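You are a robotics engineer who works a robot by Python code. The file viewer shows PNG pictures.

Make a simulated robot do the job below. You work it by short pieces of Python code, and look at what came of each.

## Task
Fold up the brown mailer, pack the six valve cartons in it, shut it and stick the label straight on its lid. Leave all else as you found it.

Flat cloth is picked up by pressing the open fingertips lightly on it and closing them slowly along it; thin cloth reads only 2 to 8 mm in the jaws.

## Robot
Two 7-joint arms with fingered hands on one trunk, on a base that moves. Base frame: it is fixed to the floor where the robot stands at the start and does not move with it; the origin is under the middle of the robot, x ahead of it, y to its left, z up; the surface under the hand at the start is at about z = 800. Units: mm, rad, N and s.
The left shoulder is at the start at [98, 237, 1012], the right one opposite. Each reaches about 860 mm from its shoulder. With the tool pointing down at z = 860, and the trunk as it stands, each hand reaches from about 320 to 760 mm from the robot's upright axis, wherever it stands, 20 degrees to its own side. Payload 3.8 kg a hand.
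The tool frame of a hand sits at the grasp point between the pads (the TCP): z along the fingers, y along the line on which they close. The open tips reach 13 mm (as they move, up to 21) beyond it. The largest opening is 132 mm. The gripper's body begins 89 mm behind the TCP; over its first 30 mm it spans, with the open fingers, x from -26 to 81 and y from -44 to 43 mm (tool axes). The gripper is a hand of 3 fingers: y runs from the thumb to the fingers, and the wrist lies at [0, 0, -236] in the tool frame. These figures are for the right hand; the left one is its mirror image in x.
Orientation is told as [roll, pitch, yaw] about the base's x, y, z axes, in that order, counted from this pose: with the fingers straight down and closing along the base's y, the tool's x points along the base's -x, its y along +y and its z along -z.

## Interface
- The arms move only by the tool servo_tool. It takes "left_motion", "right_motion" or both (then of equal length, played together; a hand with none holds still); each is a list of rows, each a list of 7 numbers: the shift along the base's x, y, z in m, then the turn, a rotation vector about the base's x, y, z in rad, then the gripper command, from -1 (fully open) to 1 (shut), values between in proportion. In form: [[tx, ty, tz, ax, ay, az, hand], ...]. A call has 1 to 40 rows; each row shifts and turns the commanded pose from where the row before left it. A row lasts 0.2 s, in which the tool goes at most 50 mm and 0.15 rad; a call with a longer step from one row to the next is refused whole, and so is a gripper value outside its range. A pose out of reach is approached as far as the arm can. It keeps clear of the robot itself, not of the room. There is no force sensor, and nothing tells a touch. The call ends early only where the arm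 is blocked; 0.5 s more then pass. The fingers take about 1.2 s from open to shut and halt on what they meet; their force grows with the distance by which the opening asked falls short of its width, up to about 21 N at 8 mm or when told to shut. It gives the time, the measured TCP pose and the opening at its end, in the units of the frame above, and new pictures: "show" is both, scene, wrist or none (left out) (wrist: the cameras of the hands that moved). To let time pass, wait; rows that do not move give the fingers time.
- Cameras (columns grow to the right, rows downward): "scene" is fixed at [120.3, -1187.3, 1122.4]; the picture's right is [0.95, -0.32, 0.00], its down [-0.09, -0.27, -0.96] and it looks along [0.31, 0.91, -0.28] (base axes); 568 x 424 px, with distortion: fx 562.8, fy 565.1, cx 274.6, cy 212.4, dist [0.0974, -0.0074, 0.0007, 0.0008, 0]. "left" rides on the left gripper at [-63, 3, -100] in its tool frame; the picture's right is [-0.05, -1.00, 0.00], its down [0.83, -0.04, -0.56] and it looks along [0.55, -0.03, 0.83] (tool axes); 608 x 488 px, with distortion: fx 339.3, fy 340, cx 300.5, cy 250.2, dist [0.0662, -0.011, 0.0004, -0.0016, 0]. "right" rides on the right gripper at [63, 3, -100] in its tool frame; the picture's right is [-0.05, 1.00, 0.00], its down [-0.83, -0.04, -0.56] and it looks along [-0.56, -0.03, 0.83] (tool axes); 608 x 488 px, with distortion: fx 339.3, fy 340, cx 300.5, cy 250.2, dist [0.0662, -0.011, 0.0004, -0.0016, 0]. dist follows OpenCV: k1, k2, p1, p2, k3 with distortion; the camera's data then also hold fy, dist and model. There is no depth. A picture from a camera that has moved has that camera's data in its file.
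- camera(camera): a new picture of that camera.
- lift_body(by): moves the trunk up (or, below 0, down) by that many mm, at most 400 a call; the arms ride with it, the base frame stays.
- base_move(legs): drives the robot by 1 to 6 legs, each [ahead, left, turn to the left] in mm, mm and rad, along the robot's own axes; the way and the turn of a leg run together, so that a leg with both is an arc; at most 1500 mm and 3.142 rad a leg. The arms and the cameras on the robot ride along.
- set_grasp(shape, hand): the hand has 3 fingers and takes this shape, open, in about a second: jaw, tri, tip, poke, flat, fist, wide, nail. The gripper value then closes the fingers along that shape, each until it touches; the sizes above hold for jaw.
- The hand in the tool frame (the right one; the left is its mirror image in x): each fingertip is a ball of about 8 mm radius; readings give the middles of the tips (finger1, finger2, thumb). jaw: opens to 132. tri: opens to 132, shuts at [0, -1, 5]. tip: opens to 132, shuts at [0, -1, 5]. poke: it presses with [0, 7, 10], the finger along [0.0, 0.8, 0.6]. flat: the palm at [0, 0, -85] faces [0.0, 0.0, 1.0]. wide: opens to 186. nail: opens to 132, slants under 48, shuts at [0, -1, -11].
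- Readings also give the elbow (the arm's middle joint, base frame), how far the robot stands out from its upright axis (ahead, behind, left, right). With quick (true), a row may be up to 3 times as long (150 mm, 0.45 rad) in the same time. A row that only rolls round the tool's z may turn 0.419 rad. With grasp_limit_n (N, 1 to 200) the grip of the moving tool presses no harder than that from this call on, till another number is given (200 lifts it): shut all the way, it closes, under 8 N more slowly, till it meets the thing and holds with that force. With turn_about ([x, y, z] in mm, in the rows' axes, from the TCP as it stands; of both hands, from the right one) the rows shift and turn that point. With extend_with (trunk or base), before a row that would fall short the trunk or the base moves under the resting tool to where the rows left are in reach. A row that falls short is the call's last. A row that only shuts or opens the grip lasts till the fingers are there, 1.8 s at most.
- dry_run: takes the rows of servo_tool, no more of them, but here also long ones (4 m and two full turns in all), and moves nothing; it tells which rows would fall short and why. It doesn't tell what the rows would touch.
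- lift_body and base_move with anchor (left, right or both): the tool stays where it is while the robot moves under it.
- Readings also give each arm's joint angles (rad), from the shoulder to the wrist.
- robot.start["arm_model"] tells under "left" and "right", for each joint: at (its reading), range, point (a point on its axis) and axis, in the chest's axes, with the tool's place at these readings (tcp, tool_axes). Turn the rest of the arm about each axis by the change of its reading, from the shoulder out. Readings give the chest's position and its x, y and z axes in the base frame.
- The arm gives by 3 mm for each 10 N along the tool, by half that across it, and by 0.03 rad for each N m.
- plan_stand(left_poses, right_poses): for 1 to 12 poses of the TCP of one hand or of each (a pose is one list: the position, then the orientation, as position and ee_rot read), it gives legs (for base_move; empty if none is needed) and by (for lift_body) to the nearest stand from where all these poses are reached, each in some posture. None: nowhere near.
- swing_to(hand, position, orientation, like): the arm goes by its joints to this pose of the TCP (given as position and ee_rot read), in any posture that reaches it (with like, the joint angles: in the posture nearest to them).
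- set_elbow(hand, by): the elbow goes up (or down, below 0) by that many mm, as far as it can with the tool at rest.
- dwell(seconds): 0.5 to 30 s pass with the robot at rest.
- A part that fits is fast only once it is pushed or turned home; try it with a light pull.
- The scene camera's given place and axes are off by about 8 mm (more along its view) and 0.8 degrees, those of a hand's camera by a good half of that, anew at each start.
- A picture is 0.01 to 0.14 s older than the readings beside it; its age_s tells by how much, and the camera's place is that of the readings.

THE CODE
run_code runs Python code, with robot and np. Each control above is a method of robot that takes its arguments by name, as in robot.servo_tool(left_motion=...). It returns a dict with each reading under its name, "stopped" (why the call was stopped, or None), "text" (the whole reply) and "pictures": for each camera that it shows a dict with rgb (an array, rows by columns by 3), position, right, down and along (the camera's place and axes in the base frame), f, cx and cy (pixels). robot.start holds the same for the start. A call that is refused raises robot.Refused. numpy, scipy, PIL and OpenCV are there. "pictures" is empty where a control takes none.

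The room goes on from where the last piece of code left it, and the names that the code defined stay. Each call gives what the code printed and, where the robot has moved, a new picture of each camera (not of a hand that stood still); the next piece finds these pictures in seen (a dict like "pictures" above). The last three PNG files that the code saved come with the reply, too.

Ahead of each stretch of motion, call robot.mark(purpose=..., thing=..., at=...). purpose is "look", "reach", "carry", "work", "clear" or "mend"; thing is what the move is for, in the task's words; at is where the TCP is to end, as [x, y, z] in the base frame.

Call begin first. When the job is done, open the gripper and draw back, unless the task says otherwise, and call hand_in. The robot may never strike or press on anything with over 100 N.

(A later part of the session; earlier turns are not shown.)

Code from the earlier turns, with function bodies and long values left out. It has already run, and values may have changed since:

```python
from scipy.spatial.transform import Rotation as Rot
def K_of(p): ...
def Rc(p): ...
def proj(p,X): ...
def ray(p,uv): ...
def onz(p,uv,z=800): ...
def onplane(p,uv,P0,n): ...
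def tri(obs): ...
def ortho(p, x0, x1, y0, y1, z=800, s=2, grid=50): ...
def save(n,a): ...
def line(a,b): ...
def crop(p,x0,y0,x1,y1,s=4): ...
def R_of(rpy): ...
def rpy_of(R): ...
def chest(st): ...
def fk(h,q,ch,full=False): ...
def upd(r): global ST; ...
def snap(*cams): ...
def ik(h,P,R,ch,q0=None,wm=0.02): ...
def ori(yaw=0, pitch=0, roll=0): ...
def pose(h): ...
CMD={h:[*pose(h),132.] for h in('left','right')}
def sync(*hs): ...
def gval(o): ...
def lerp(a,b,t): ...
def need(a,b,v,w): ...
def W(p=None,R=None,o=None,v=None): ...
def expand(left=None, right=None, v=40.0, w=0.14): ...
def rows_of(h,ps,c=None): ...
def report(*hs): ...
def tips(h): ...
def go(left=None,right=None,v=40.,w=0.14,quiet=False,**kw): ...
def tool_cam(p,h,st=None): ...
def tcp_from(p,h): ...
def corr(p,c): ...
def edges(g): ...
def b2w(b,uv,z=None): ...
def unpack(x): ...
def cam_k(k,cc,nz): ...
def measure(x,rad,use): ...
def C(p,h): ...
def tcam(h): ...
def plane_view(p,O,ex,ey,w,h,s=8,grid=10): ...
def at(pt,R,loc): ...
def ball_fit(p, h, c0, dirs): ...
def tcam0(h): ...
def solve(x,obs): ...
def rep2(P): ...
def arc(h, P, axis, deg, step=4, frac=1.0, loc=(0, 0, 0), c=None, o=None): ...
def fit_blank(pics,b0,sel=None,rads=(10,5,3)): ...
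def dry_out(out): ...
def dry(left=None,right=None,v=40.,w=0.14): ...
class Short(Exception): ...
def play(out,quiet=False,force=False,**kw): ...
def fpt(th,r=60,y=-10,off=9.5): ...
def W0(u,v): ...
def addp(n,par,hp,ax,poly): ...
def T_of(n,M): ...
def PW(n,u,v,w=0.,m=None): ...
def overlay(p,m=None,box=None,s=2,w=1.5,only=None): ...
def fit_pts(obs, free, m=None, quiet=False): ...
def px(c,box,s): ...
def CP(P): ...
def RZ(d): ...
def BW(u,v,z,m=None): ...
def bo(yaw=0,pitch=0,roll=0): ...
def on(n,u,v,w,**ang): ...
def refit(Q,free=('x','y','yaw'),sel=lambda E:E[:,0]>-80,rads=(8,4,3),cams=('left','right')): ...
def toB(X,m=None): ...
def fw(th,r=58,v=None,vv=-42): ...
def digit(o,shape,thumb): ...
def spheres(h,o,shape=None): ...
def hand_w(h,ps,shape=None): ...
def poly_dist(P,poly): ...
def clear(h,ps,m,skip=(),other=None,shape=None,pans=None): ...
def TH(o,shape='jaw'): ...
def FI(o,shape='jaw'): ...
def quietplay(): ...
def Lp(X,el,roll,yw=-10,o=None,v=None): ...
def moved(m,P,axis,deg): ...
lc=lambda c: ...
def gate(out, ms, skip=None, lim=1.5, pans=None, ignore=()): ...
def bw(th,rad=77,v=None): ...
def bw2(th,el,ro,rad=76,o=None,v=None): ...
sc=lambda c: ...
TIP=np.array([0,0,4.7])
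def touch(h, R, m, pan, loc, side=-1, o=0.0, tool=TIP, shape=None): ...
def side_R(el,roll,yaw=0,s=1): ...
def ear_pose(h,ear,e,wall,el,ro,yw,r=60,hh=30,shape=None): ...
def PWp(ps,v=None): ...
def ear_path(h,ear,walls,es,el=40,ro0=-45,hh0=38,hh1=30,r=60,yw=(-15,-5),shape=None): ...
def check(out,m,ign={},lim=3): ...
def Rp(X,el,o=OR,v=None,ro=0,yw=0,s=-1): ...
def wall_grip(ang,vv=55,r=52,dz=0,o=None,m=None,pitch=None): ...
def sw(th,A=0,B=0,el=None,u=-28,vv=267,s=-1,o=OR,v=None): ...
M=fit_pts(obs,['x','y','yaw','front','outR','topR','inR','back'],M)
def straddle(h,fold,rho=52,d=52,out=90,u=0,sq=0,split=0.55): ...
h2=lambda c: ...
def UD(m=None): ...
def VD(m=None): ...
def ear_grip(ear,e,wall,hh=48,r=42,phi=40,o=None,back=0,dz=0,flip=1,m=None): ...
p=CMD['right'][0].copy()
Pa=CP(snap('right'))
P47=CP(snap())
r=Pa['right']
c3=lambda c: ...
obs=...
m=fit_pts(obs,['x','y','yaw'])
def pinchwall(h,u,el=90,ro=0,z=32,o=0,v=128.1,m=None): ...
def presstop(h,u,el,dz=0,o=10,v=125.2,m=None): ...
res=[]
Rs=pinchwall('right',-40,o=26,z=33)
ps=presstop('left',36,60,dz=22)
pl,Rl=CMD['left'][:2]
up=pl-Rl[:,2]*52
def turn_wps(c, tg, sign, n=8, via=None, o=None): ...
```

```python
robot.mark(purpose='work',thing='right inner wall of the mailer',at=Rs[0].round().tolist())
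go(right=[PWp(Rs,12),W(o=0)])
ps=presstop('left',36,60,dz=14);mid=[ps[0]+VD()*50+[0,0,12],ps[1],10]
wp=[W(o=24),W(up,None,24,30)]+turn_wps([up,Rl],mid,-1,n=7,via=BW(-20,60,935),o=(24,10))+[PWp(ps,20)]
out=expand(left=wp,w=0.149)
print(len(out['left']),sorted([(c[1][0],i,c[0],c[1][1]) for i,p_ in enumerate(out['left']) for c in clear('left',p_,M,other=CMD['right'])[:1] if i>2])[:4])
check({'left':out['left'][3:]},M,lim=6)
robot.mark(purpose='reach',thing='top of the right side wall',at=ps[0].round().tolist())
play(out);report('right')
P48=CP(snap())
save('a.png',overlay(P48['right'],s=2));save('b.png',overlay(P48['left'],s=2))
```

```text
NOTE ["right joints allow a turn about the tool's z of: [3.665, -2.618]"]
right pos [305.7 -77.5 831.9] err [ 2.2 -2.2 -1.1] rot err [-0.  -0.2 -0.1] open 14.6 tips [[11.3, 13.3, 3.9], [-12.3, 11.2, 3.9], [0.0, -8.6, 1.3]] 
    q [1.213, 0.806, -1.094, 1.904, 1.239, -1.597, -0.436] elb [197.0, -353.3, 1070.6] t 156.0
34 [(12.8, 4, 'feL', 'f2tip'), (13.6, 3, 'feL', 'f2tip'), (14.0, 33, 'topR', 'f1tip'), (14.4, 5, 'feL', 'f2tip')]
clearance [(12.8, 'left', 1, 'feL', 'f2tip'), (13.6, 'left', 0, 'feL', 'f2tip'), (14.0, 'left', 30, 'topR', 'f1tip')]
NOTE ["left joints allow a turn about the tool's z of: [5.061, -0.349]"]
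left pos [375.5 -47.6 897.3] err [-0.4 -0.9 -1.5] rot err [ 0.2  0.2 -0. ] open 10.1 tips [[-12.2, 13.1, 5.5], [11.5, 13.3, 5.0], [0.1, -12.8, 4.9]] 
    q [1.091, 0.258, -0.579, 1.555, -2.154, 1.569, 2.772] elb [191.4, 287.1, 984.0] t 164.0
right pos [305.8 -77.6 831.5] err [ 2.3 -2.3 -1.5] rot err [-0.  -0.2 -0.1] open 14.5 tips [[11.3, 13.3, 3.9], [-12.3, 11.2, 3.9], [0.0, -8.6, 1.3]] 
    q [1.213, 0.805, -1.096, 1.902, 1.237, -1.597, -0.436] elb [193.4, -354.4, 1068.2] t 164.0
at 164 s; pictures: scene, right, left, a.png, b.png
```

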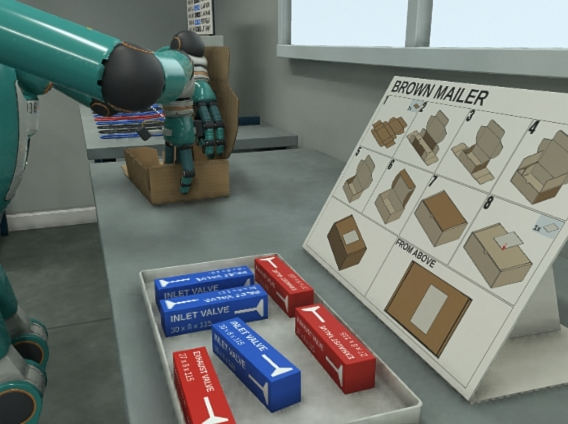

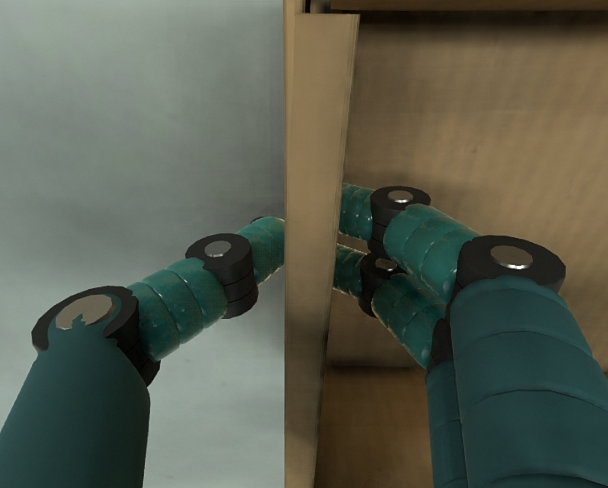

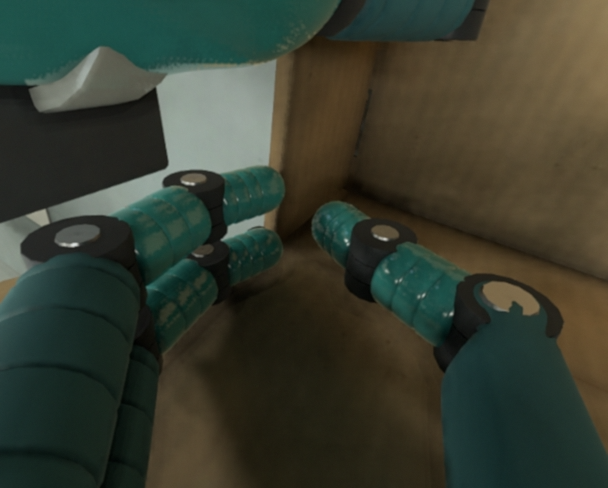

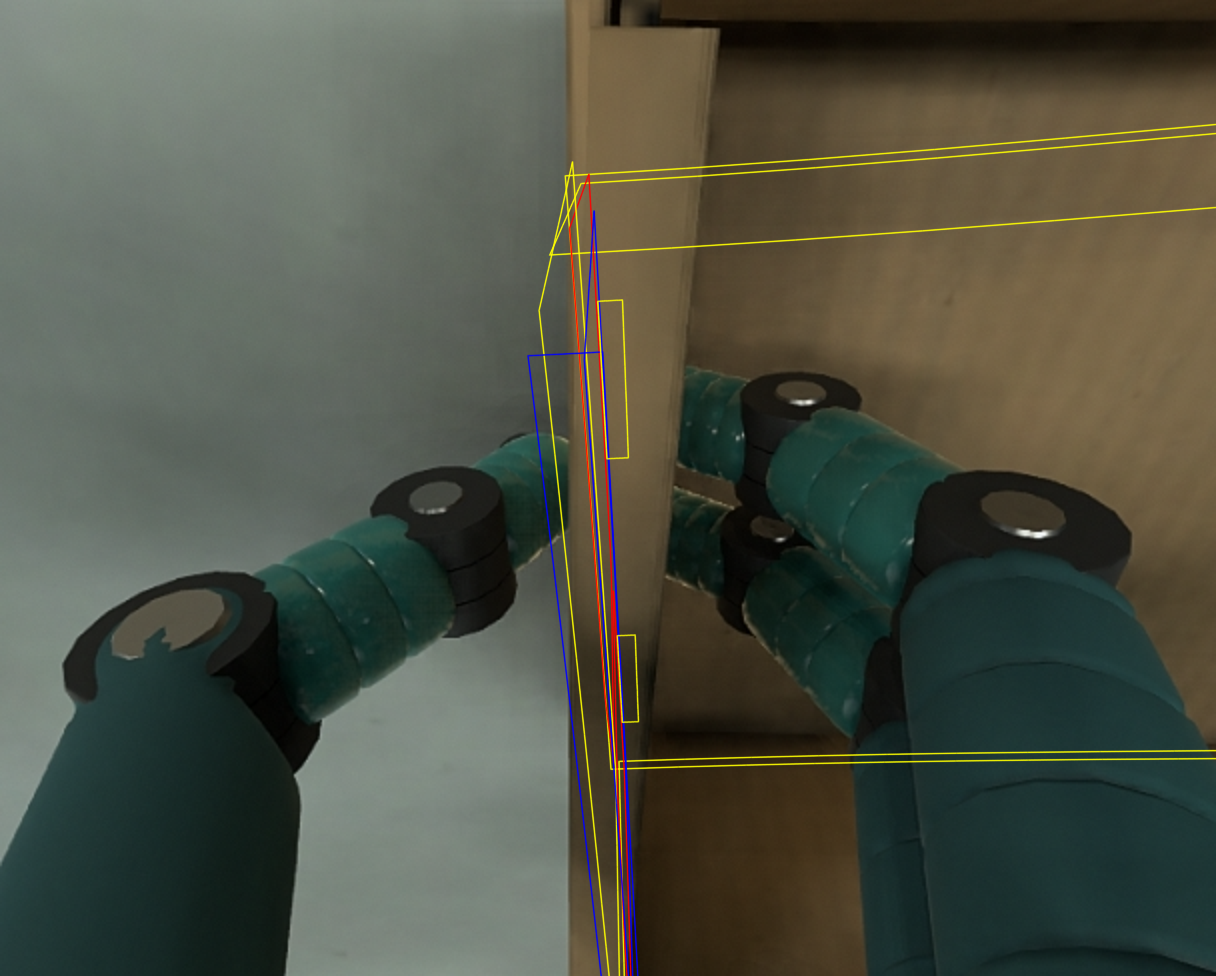

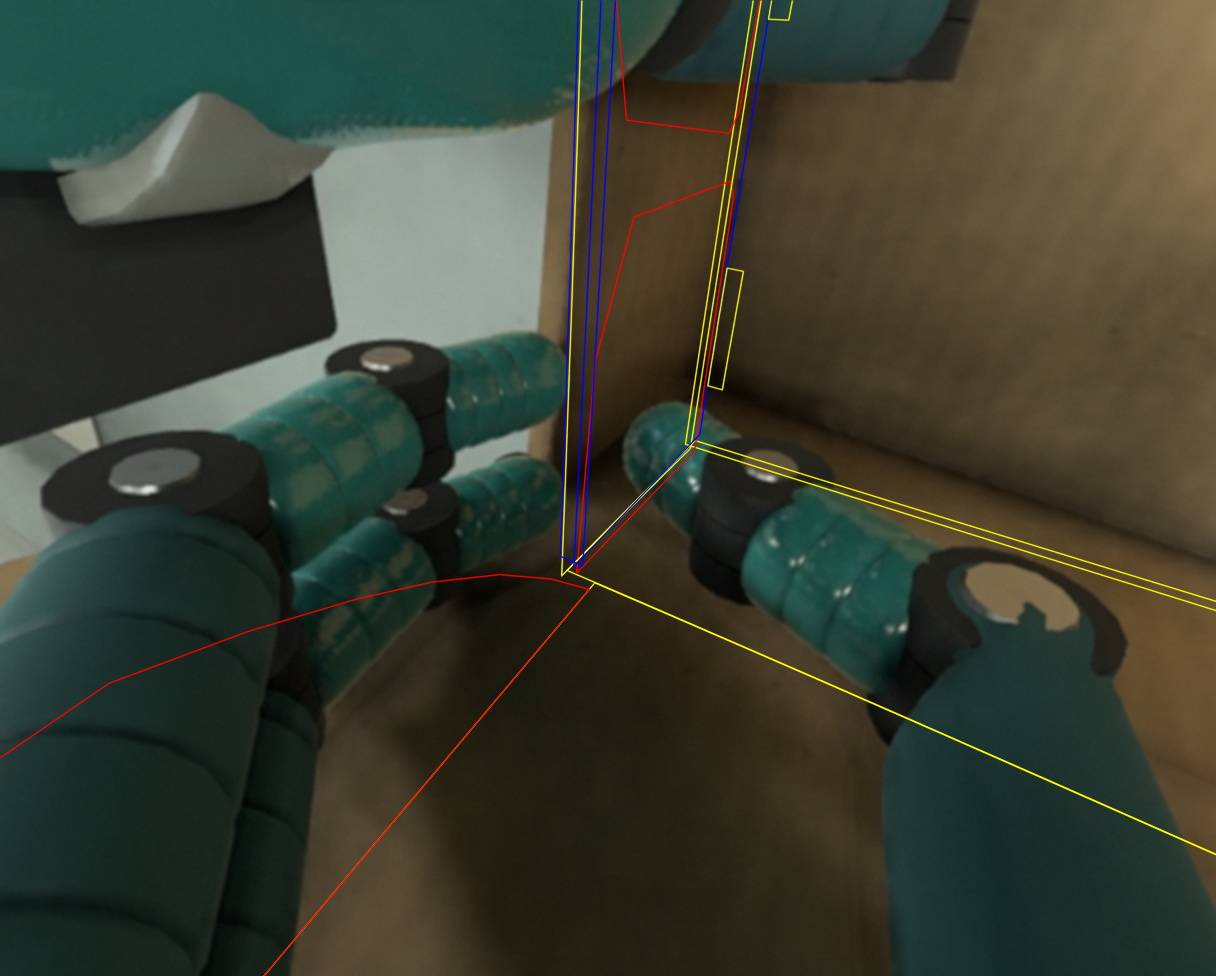

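```python
r,l,s_=P48['right'],P48['left'],P48['scene']
def enh(a,g=0.6): a=a.astype(float)/255;return (np.clip(a/np.percentile(a,99.5),0,1)**g*255).astype(np.uint8)
save('a.png',enh(crop(l,250,30,450,270,5)));save('b.png',enh(crop(r,260,0,440,140,6)));save('c.png',crop(s_,110,120,260,220,8))
```

```text
at 164 s; pictures: a.png, b.png, c.png
```

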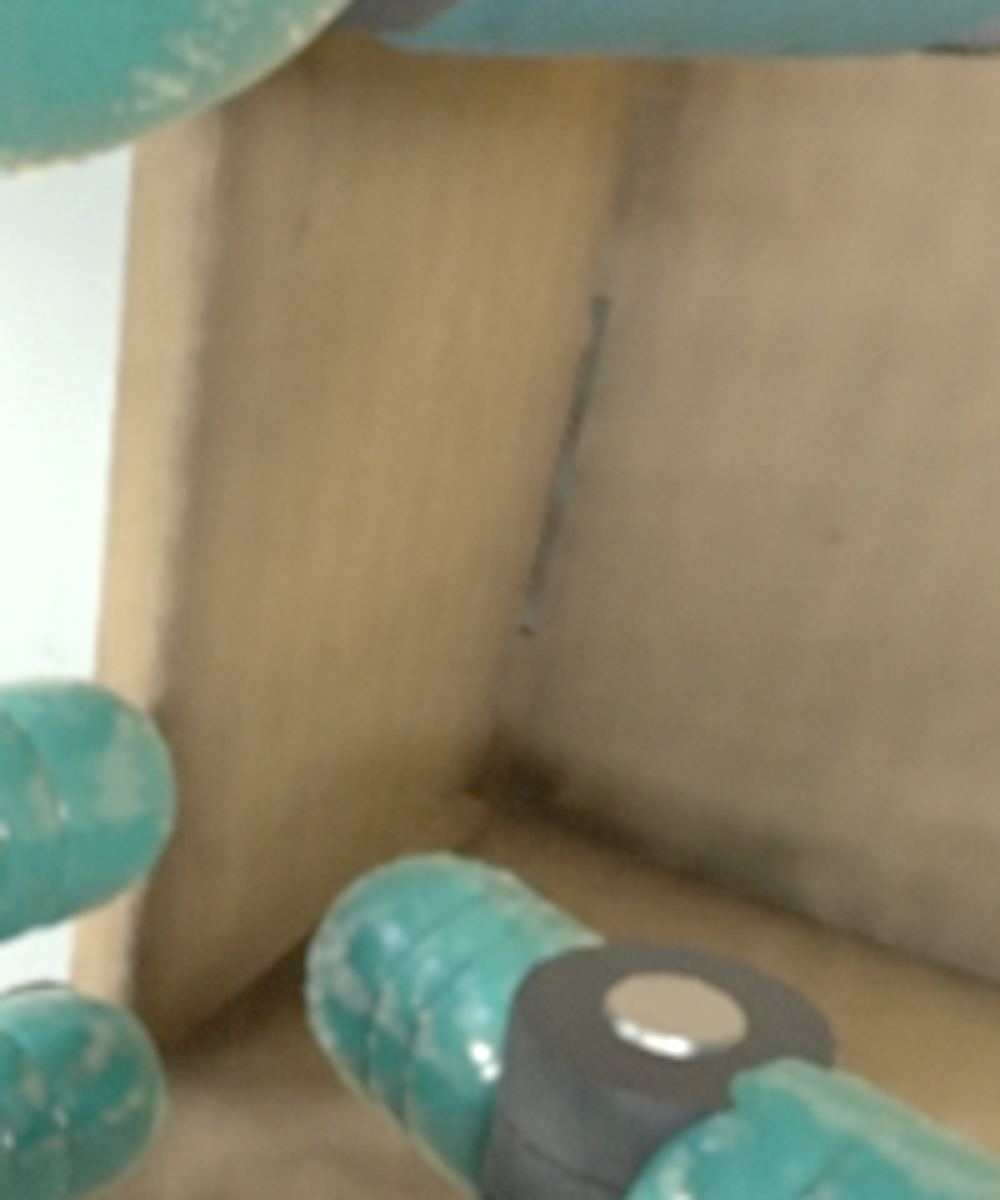

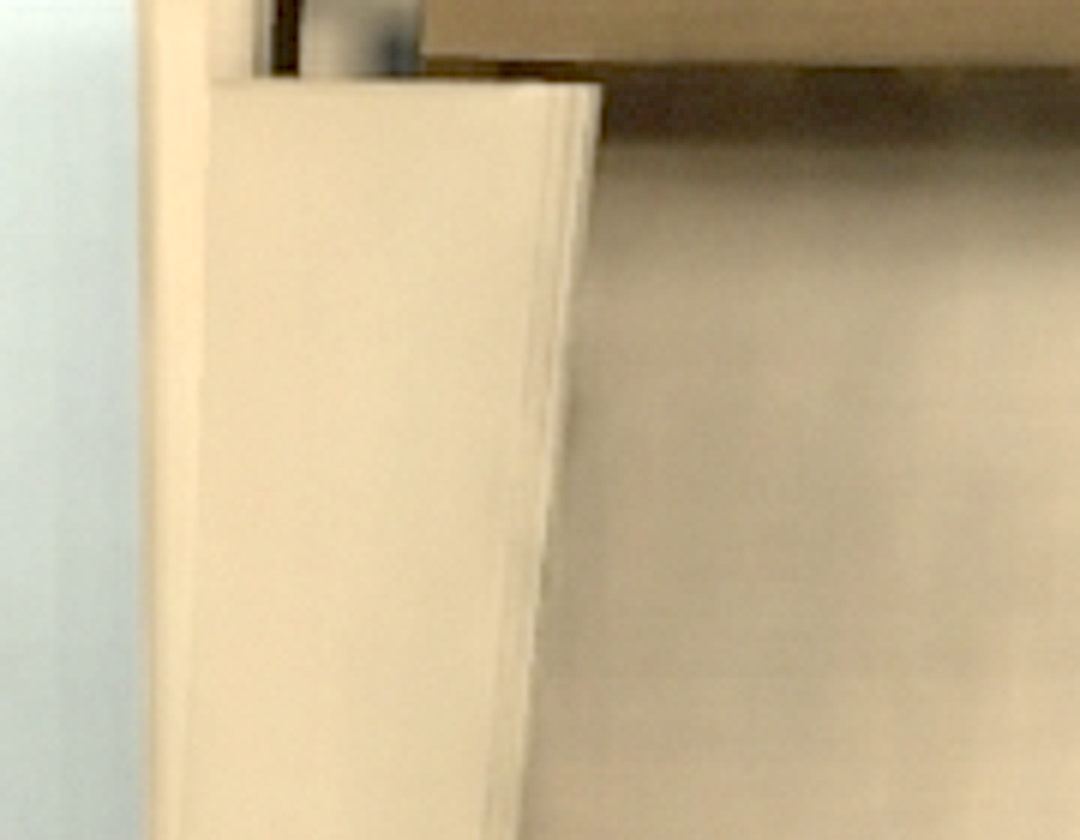

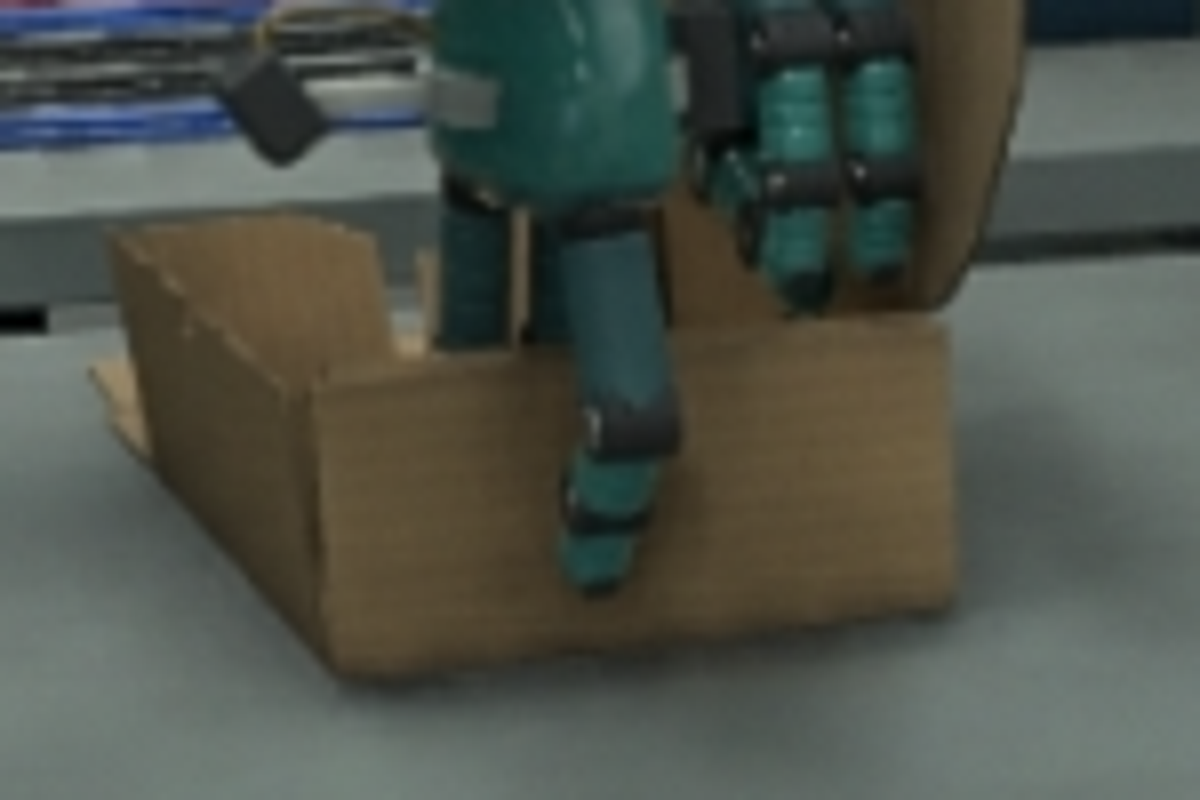

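```python
cl=lambda c:px(c,(250,30),5);cr=lambda c:px(c,(260,0),6);cs=lambda c:px(c,(110,120),8)
obs=[(l,'floor',(26.3,-122.2,1.5),cl((608,298))),(l,'floor',(60.1,-122.2,1.5),cl((535,633))),
 (l,'floor',(79.7,-100,1.5),(79.7,100,1.5),cl((950,968))),(l,'floor',(79.7,-100,1.5),(79.7,100,1.5),(600,275)),
 (l,'outR',(-83,-208,-0.8),(83,-208,-0.8),cl((133,150))),(l,'outR',(-83,-208,-0.8),(83,-208,-0.8),cl((72,960))),
 (r,'outR',(-83,-206.8,-1.5),(83,-206.8,-1.5),cr((137,20))),(r,'outR',(-83,-206.8,-1.5),(83,-206.8,-1.5),h2((569,900))),
 (r,'inR',(-78.8,-213,-1.5),cr((603,86))),(r,'inR',(-78.8,-213,-1.5),(78.8,-213,-1.5),h2((668,577))),
 (r,'floor',(79.7,-100,1.5),(79.7,100,1.5),h2((750,735))),
 (s_,'outR',(-83,-131.2,-1.5),cs((338,682))),(s_,'outR',(83,-131.2,-1.5),cs((957,603))),(s_,'outR',(83,-206.8,-1.5),cs((946,320))),(s_,'outR',(-83,-206.8,-1.5),cs((314,385))),
 (s_,'front',(-156.6,128.5,0),cs((110,235))),(s_,'inL',(-75.8,286,0),cs((88,370))),(s_,'wingR',(227,-185.7,0),(286.5,-185.7,0),cs((1026,20)))]
m=fit_pts(obs,['x','y','z','yaw','roll','pitch','outR','topR','front','lid'],{**M,'x':300})
save('a.png',overlay(r,m,s=2));save('b.png',overlay(l,m,s=2));save('c.png',overlay(s_,m,box=(80,20,280,220),s=5))
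print(clear('left',[*pose('left'),10],m)[:4])
```

```text
{'x': 311.1, 'y': 54.2, 'z': 803.3, 'yaw': 4.8, 'roll': -0.7, 'pitch': 0.0, 'outR': 90.8, 'topR': 94.6, 'front': 84.5, 'lid': -2.4} res [ 0.1  1.1 -0.9  1.5  1.1 -0.8 -1.  -0.1 -0.1  1.2  0.3 -0.2 -0.5  3.1  0.1 -0.   0.3  0.5  0.2  0.9  0.1  0.2 -0.2 -1.2 -0.3  0.3  0. ]
[('lid', (5.3, 'f2tip')), ('wingR', (5.3, 'f2tip')), ('tuck', (9.8, 'wrist')), ('topR', (10.1, 'f1tip'))]
at 164 s; pictures: a.png, b.png, c.png
```

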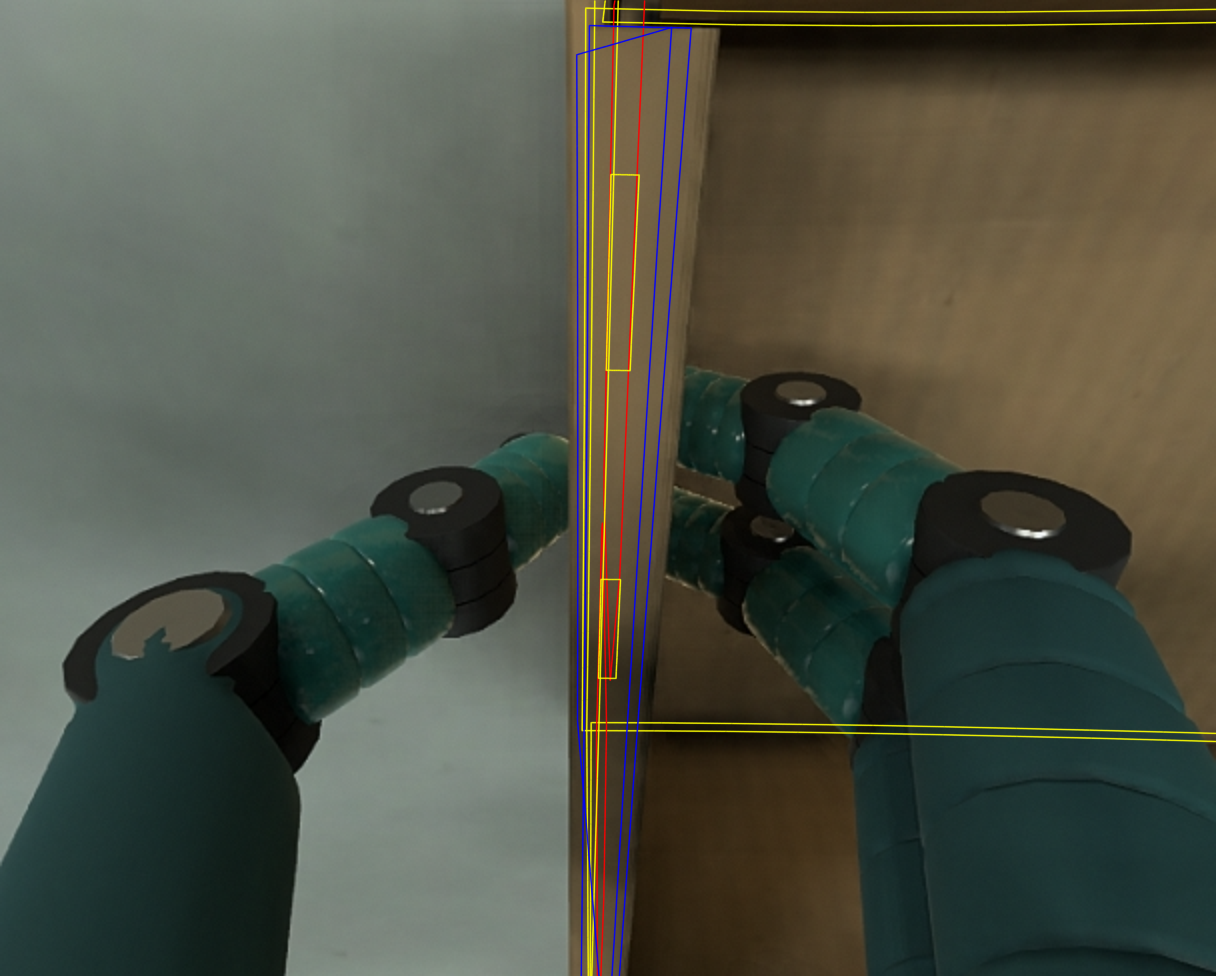

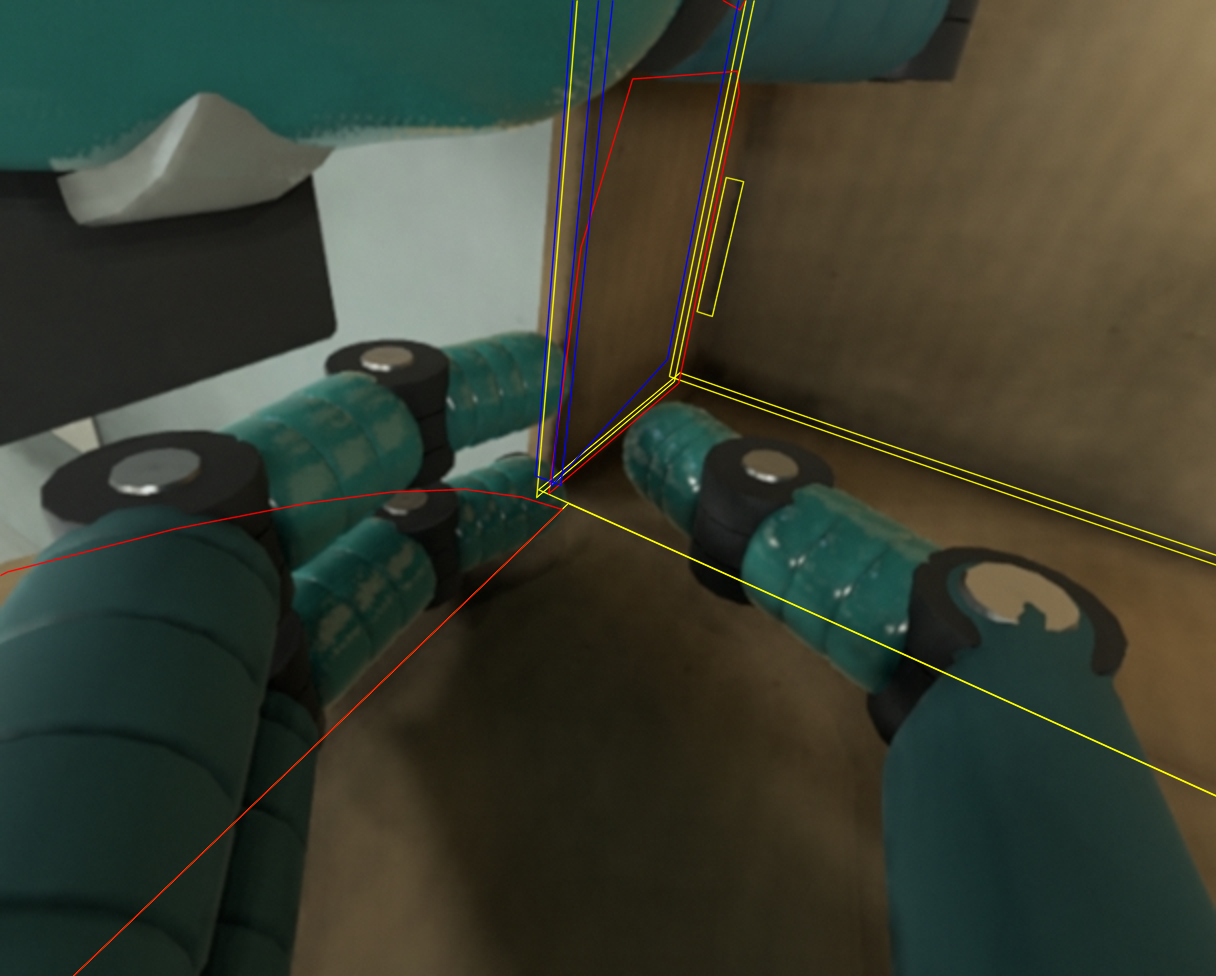

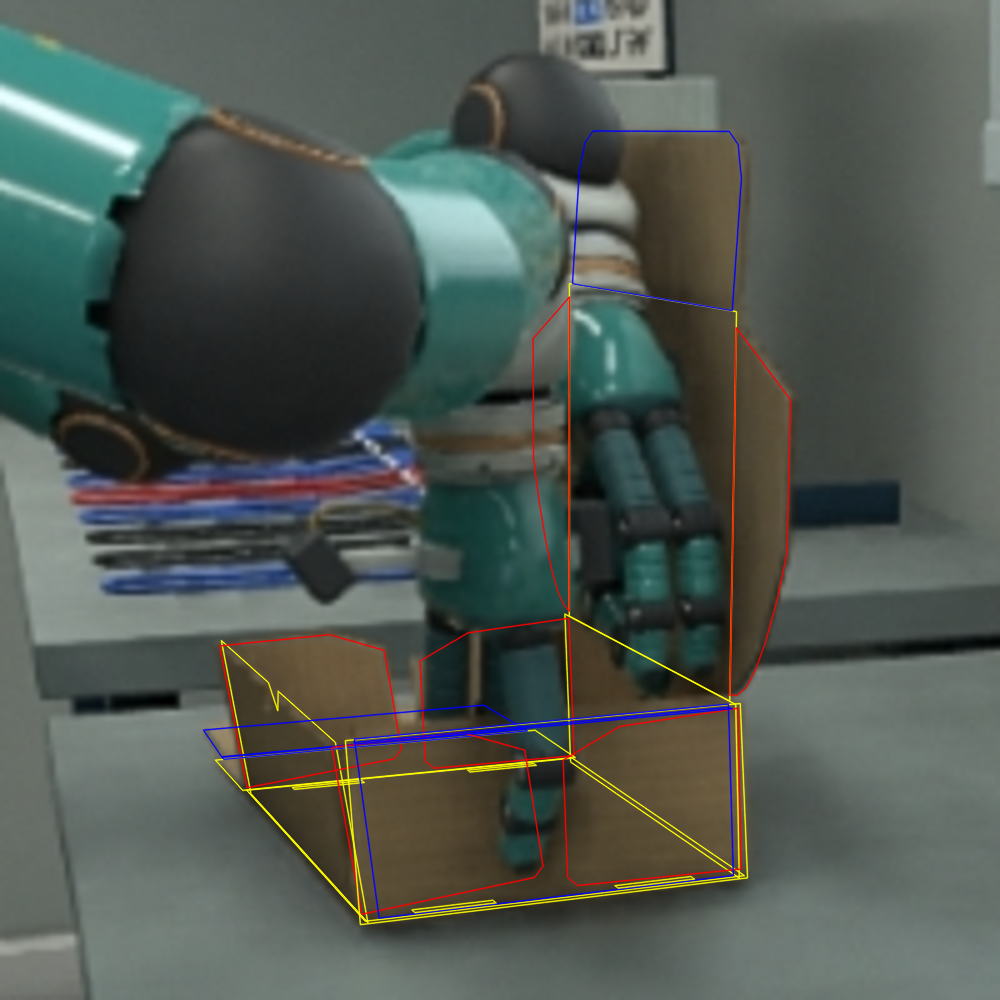

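```python
M.update({k:m[k] for k in('x','y','yaw','front','lid','outR')});M.update(z=801.7,roll=0,pitch=0)
tip=BW(48,-124.2,801.7+77.1+8.3);RL=CMD['left'][1];RL=RZ(-2.0)@RL
c0=[at(tip,RL,FI(10))+[0.4,0.9,1.0],RL,10]
pr=CMD['right'][0]+[0,0,-4]
print(toB(CMD['left'][0]),toB(c0[0]),clear('left',c0,M,other=[pr,CMD['right'][1],6])[:5])
robot.mark(purpose='work',thing='top of the right inner wall',at=(c0[0]+[0,0,-10]).round().tolist())
go(left=[W(c0[0]+[0,0,2],RL,10,6),W(c0[0]+[0,0,-10]-VD()*2.5,RL,10,3),W()],right=[W(pr),W(pr+[0,0,-5]),W()])
print(LAST['text'][-400:])
P49=CP(snap())
save('a.png',enh(crop(P49['left'],250,30,450,270,5)));save('c.png',crop(P49['scene'],110,120,260,220,8))
```

```text
[  56.1462146  -105.87765431   98.78012702] [  47.91651239 -109.32929972   85.78012702] [('topR', (1.1, 'f1tip')), ('inR', (1.1, 'f1tip')), ('outR', (2.7, 'f1tip')), ('beR', (5.6, 'f2tip')), ('wingR', (12.9, 'f2tip'))]
NOTE ["left joints allow a turn about the tool's z of: [4.887, -0.524]", "right joints allow a turn about the tool's z of: [3.665, -2.618]"]
left pos [366.7 -53.2 884.8] err [-1.5  0.1  9. ] rot err [-1.  -0.5  0.1] open 11.7 tips [[-12.0, 13.7, 5.4], [11.8, 14.1, 4.9], [-0.5, -14.0, 4.2]] 
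    q [1.058, 0.253, -0.597, 1.559, -2.159, 1.527, 2.731] elb [182.8, 288.2, 978.2] t 166.3
right pos [303.7 -78.3 827.7] err [ 0.2 -3.   3.7] rot err [ 0.1 -0.5  0. ] open 14.7 tips [[11.8, 13.0, 2.9], [-12.3, 11.2, 3.9], [0.0, -8.6, 1.3]] 
    q [1.203, 0.806, -1.098, 1.895, 1.227, -1.585, -0.445] elb [195.0, -353.4, 1069.9] t 166.3
3.4, 1069.9]
left joints allow a turn about the tool's z of: [4.887, -0.524]
right joints allow a turn about the tool's z of: [3.665, -2.618]
trunk travel left (down, up): [-464.0, 17.0]
robot x, y, heading: [-108.4, 38.2, 0.002]
stands out: [516.0, 280.0, 320.0, 457.0]
chest position: [-114.2, 38.4, 1167.8]
chest axes: [[0.9795, 0.0013, -0.2015], [-0.0014, 1.0, -0.0005], [0.2015, 0.0008, 0.9795]]
at 166 s; pictures: scene, right, left, a.png, c.png
```

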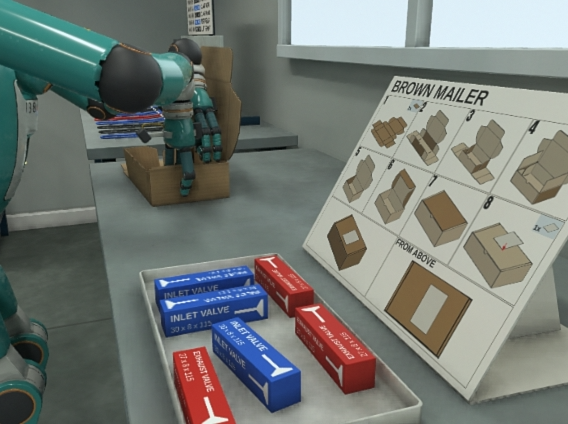

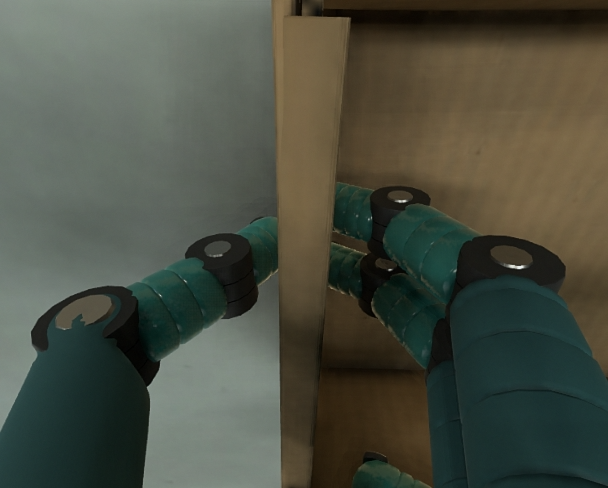

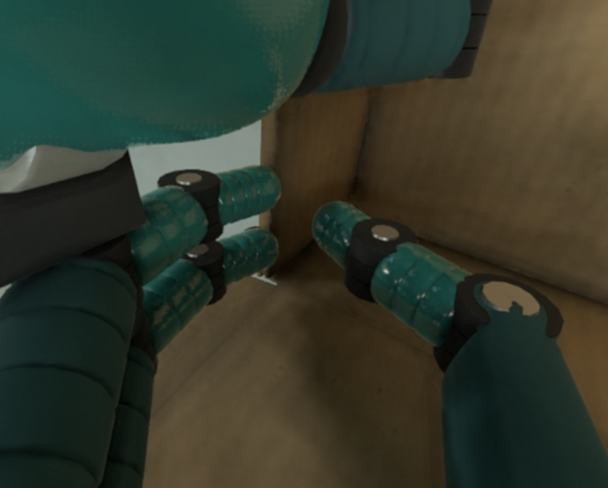

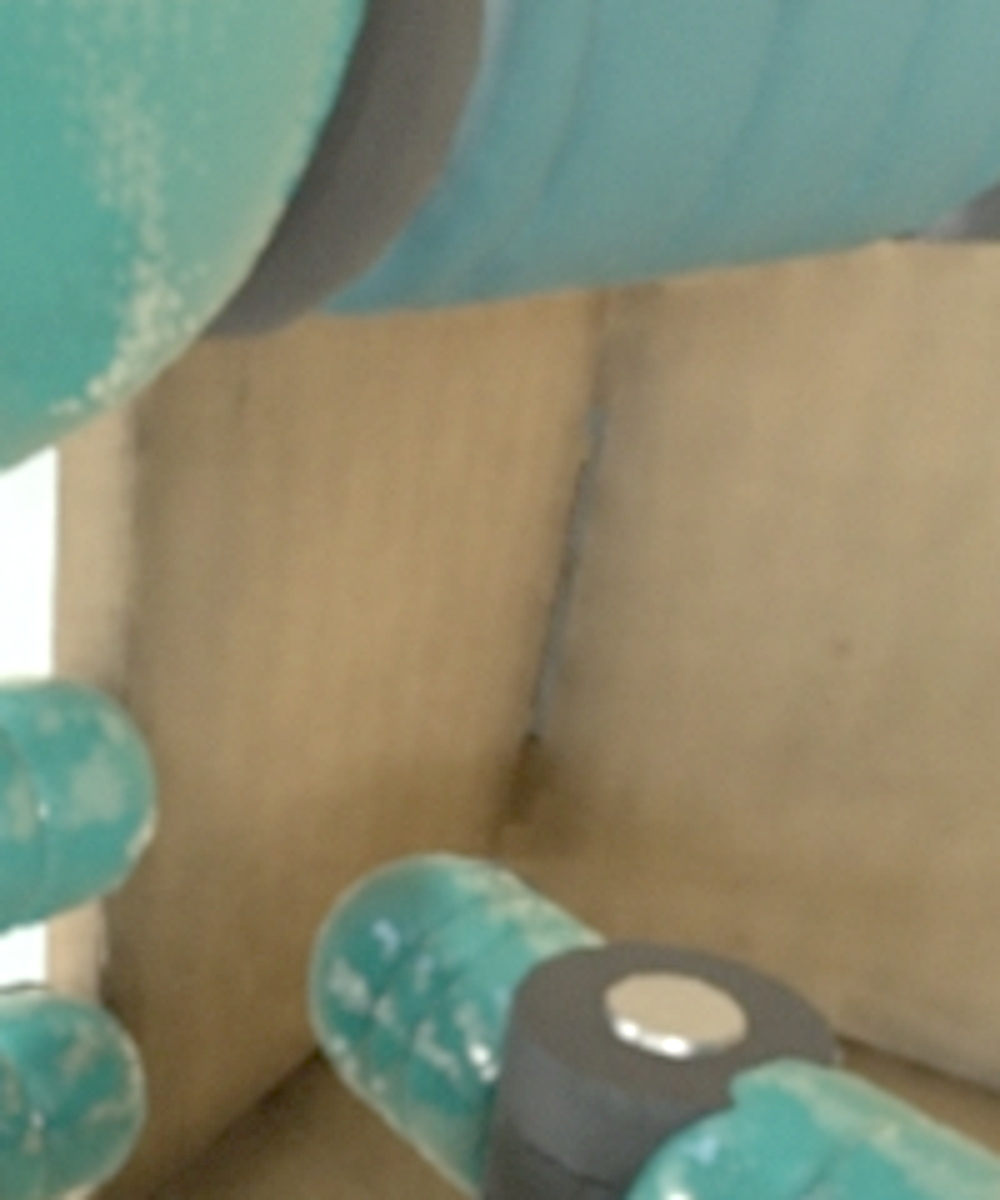

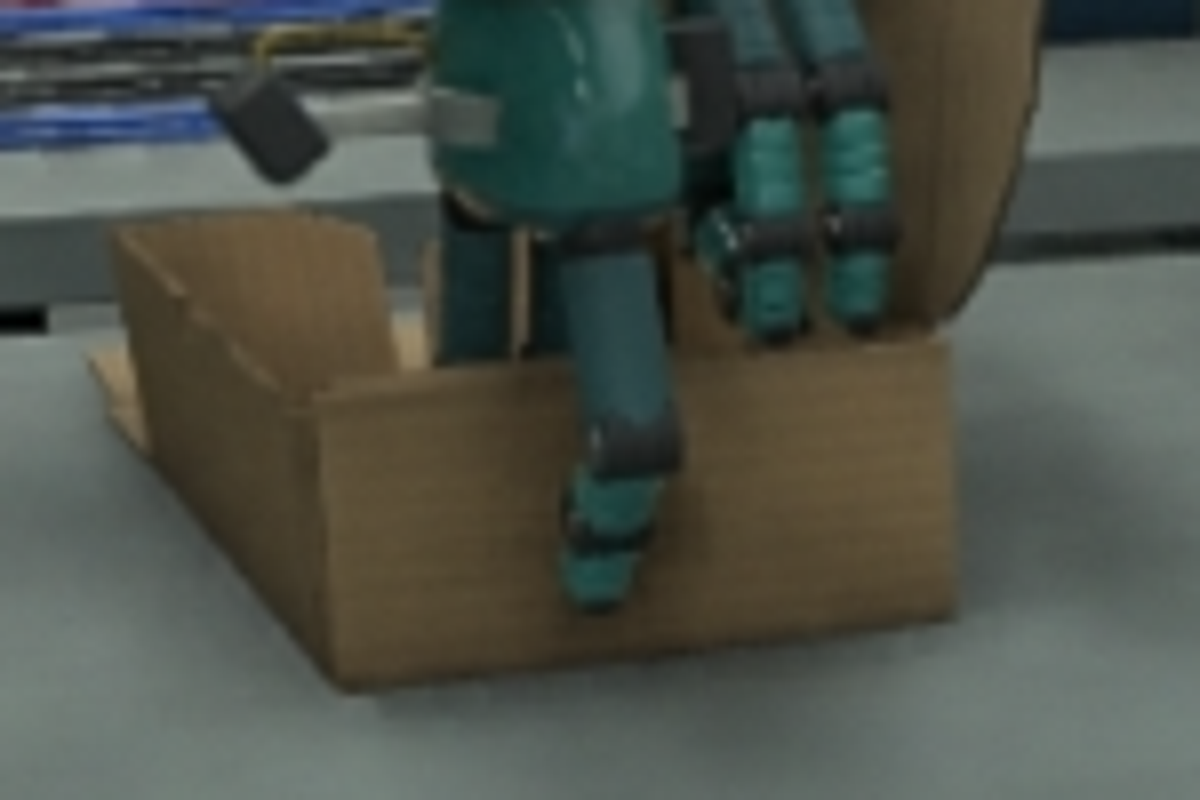

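```python
robot.mark(purpose='work',thing='tabs of the right inner wall',at=CMD['right'][0].round().tolist())
go(right=[W(CMD['right'][0]+[0,2,4],None,24),W()]);report('left')
P50=CP(snap())
save('a.png',enh(crop(P50['left'],250,30,450,270,5)))
```

```text
NOTE ["right joints allow a turn about the tool's z of: [3.665, -2.618]"]
right pos [303.1 -74.5 826.8] err [-0.4 -1.2 -1.2] rot err [-0.1 -0.2  0.1] open 21.8 tips [[12.2, 16.2, 3.7], [-12.8, 14.7, 4.1], [-0.1, -13.0, 1.0]] 
    q [1.206, 0.799, -1.101, 1.895, 1.227, -1.59, -0.438] elb [196.8, -352.1, 1064.3] t 167.3
left pos [368.  -53.3 882.9] err [-0.2 -0.   7.1] rot err [-1.  -0.7  0.1] open 9.4 tips [[-11.5, 12.8, 6.0], [12.1, 12.7, 6.1], [-0.5, -14.0, 4.2]] 
    q [1.059, 0.255, -0.599, 1.564, -2.162, 1.529, 2.733] elb [182.8, 288.2, 978.2] t 167.3
at 167 s; pictures: scene, right, a.png
```

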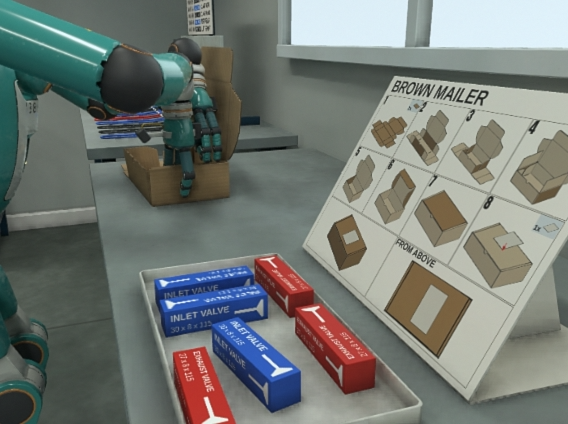

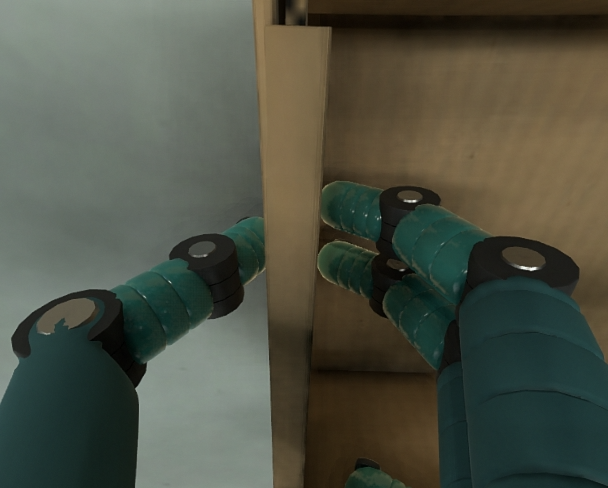

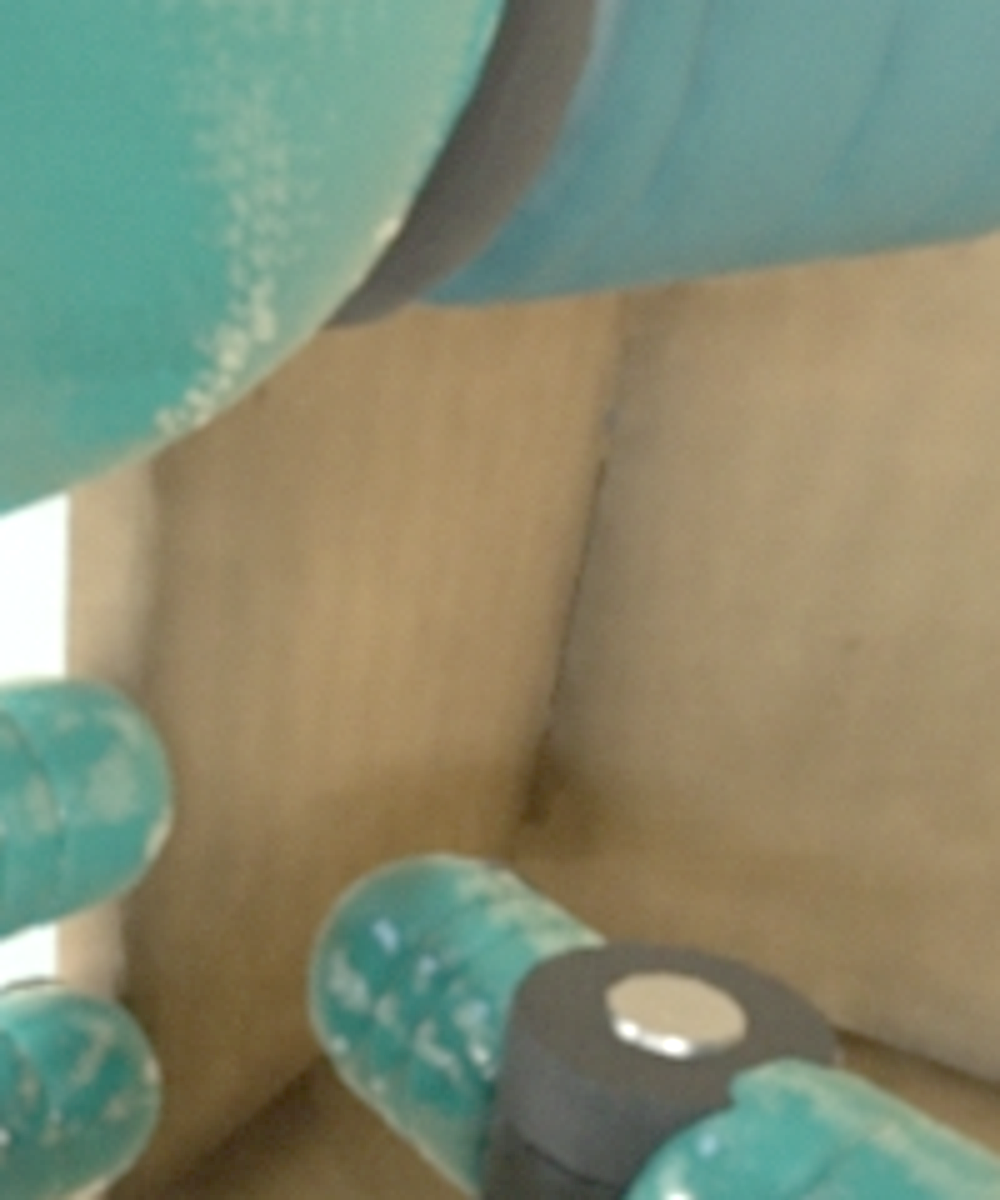

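```python
pl=CMD['left'][0]
robot.mark(purpose='clear',thing='right side wall of the mailer',at=(pl+[0,0,22]+VD()*10).round().tolist())
go(left=[W(pl+[0,0,11]+VD()*2.5,v=6),W(pl+[0,0,22]+VD()*10,v=14)]);report('right')
P51=CP(snap())
save('a.png',enh(crop(P51['left'],250,30,450,270,5)));save('b.png',crop(P51['right'],200,0,440,400,3))
```

```text
NOTE ["left joints allow a turn about the tool's z of: [5.061, -0.524]"]
left pos [366.4 -42.4 896. ] err [-1.   0.9 -1.8] rot err [-0.3  0.1 -0. ] open 10.5 tips [[-12.3, 11.5, 4.5], [11.8, 12.5, 5.0], [-0.5, -14.0, 4.2]] 
    q [1.073, 0.272, -0.583, 1.587, -2.136, 1.573, 2.751] elb [188.1, 294.5, 978.4] t 169.1
right pos [304.  -74.7 827.5] err [ 0.5 -1.4 -0.5] rot err [-0.1 -0.2  0.1] open 23.5 tips [[11.6, 17.0, 4.2], [-11.2, 17.4, 4.1], [0.1, -14.8, 1.9]] 
    q [1.208, 0.799, -1.1, 1.897, 1.229, -1.592, -0.438] elb [196.8, -352.1, 1064.3] t 169.1
at 169 s; pictures: scene, left, a.png, b.png
```

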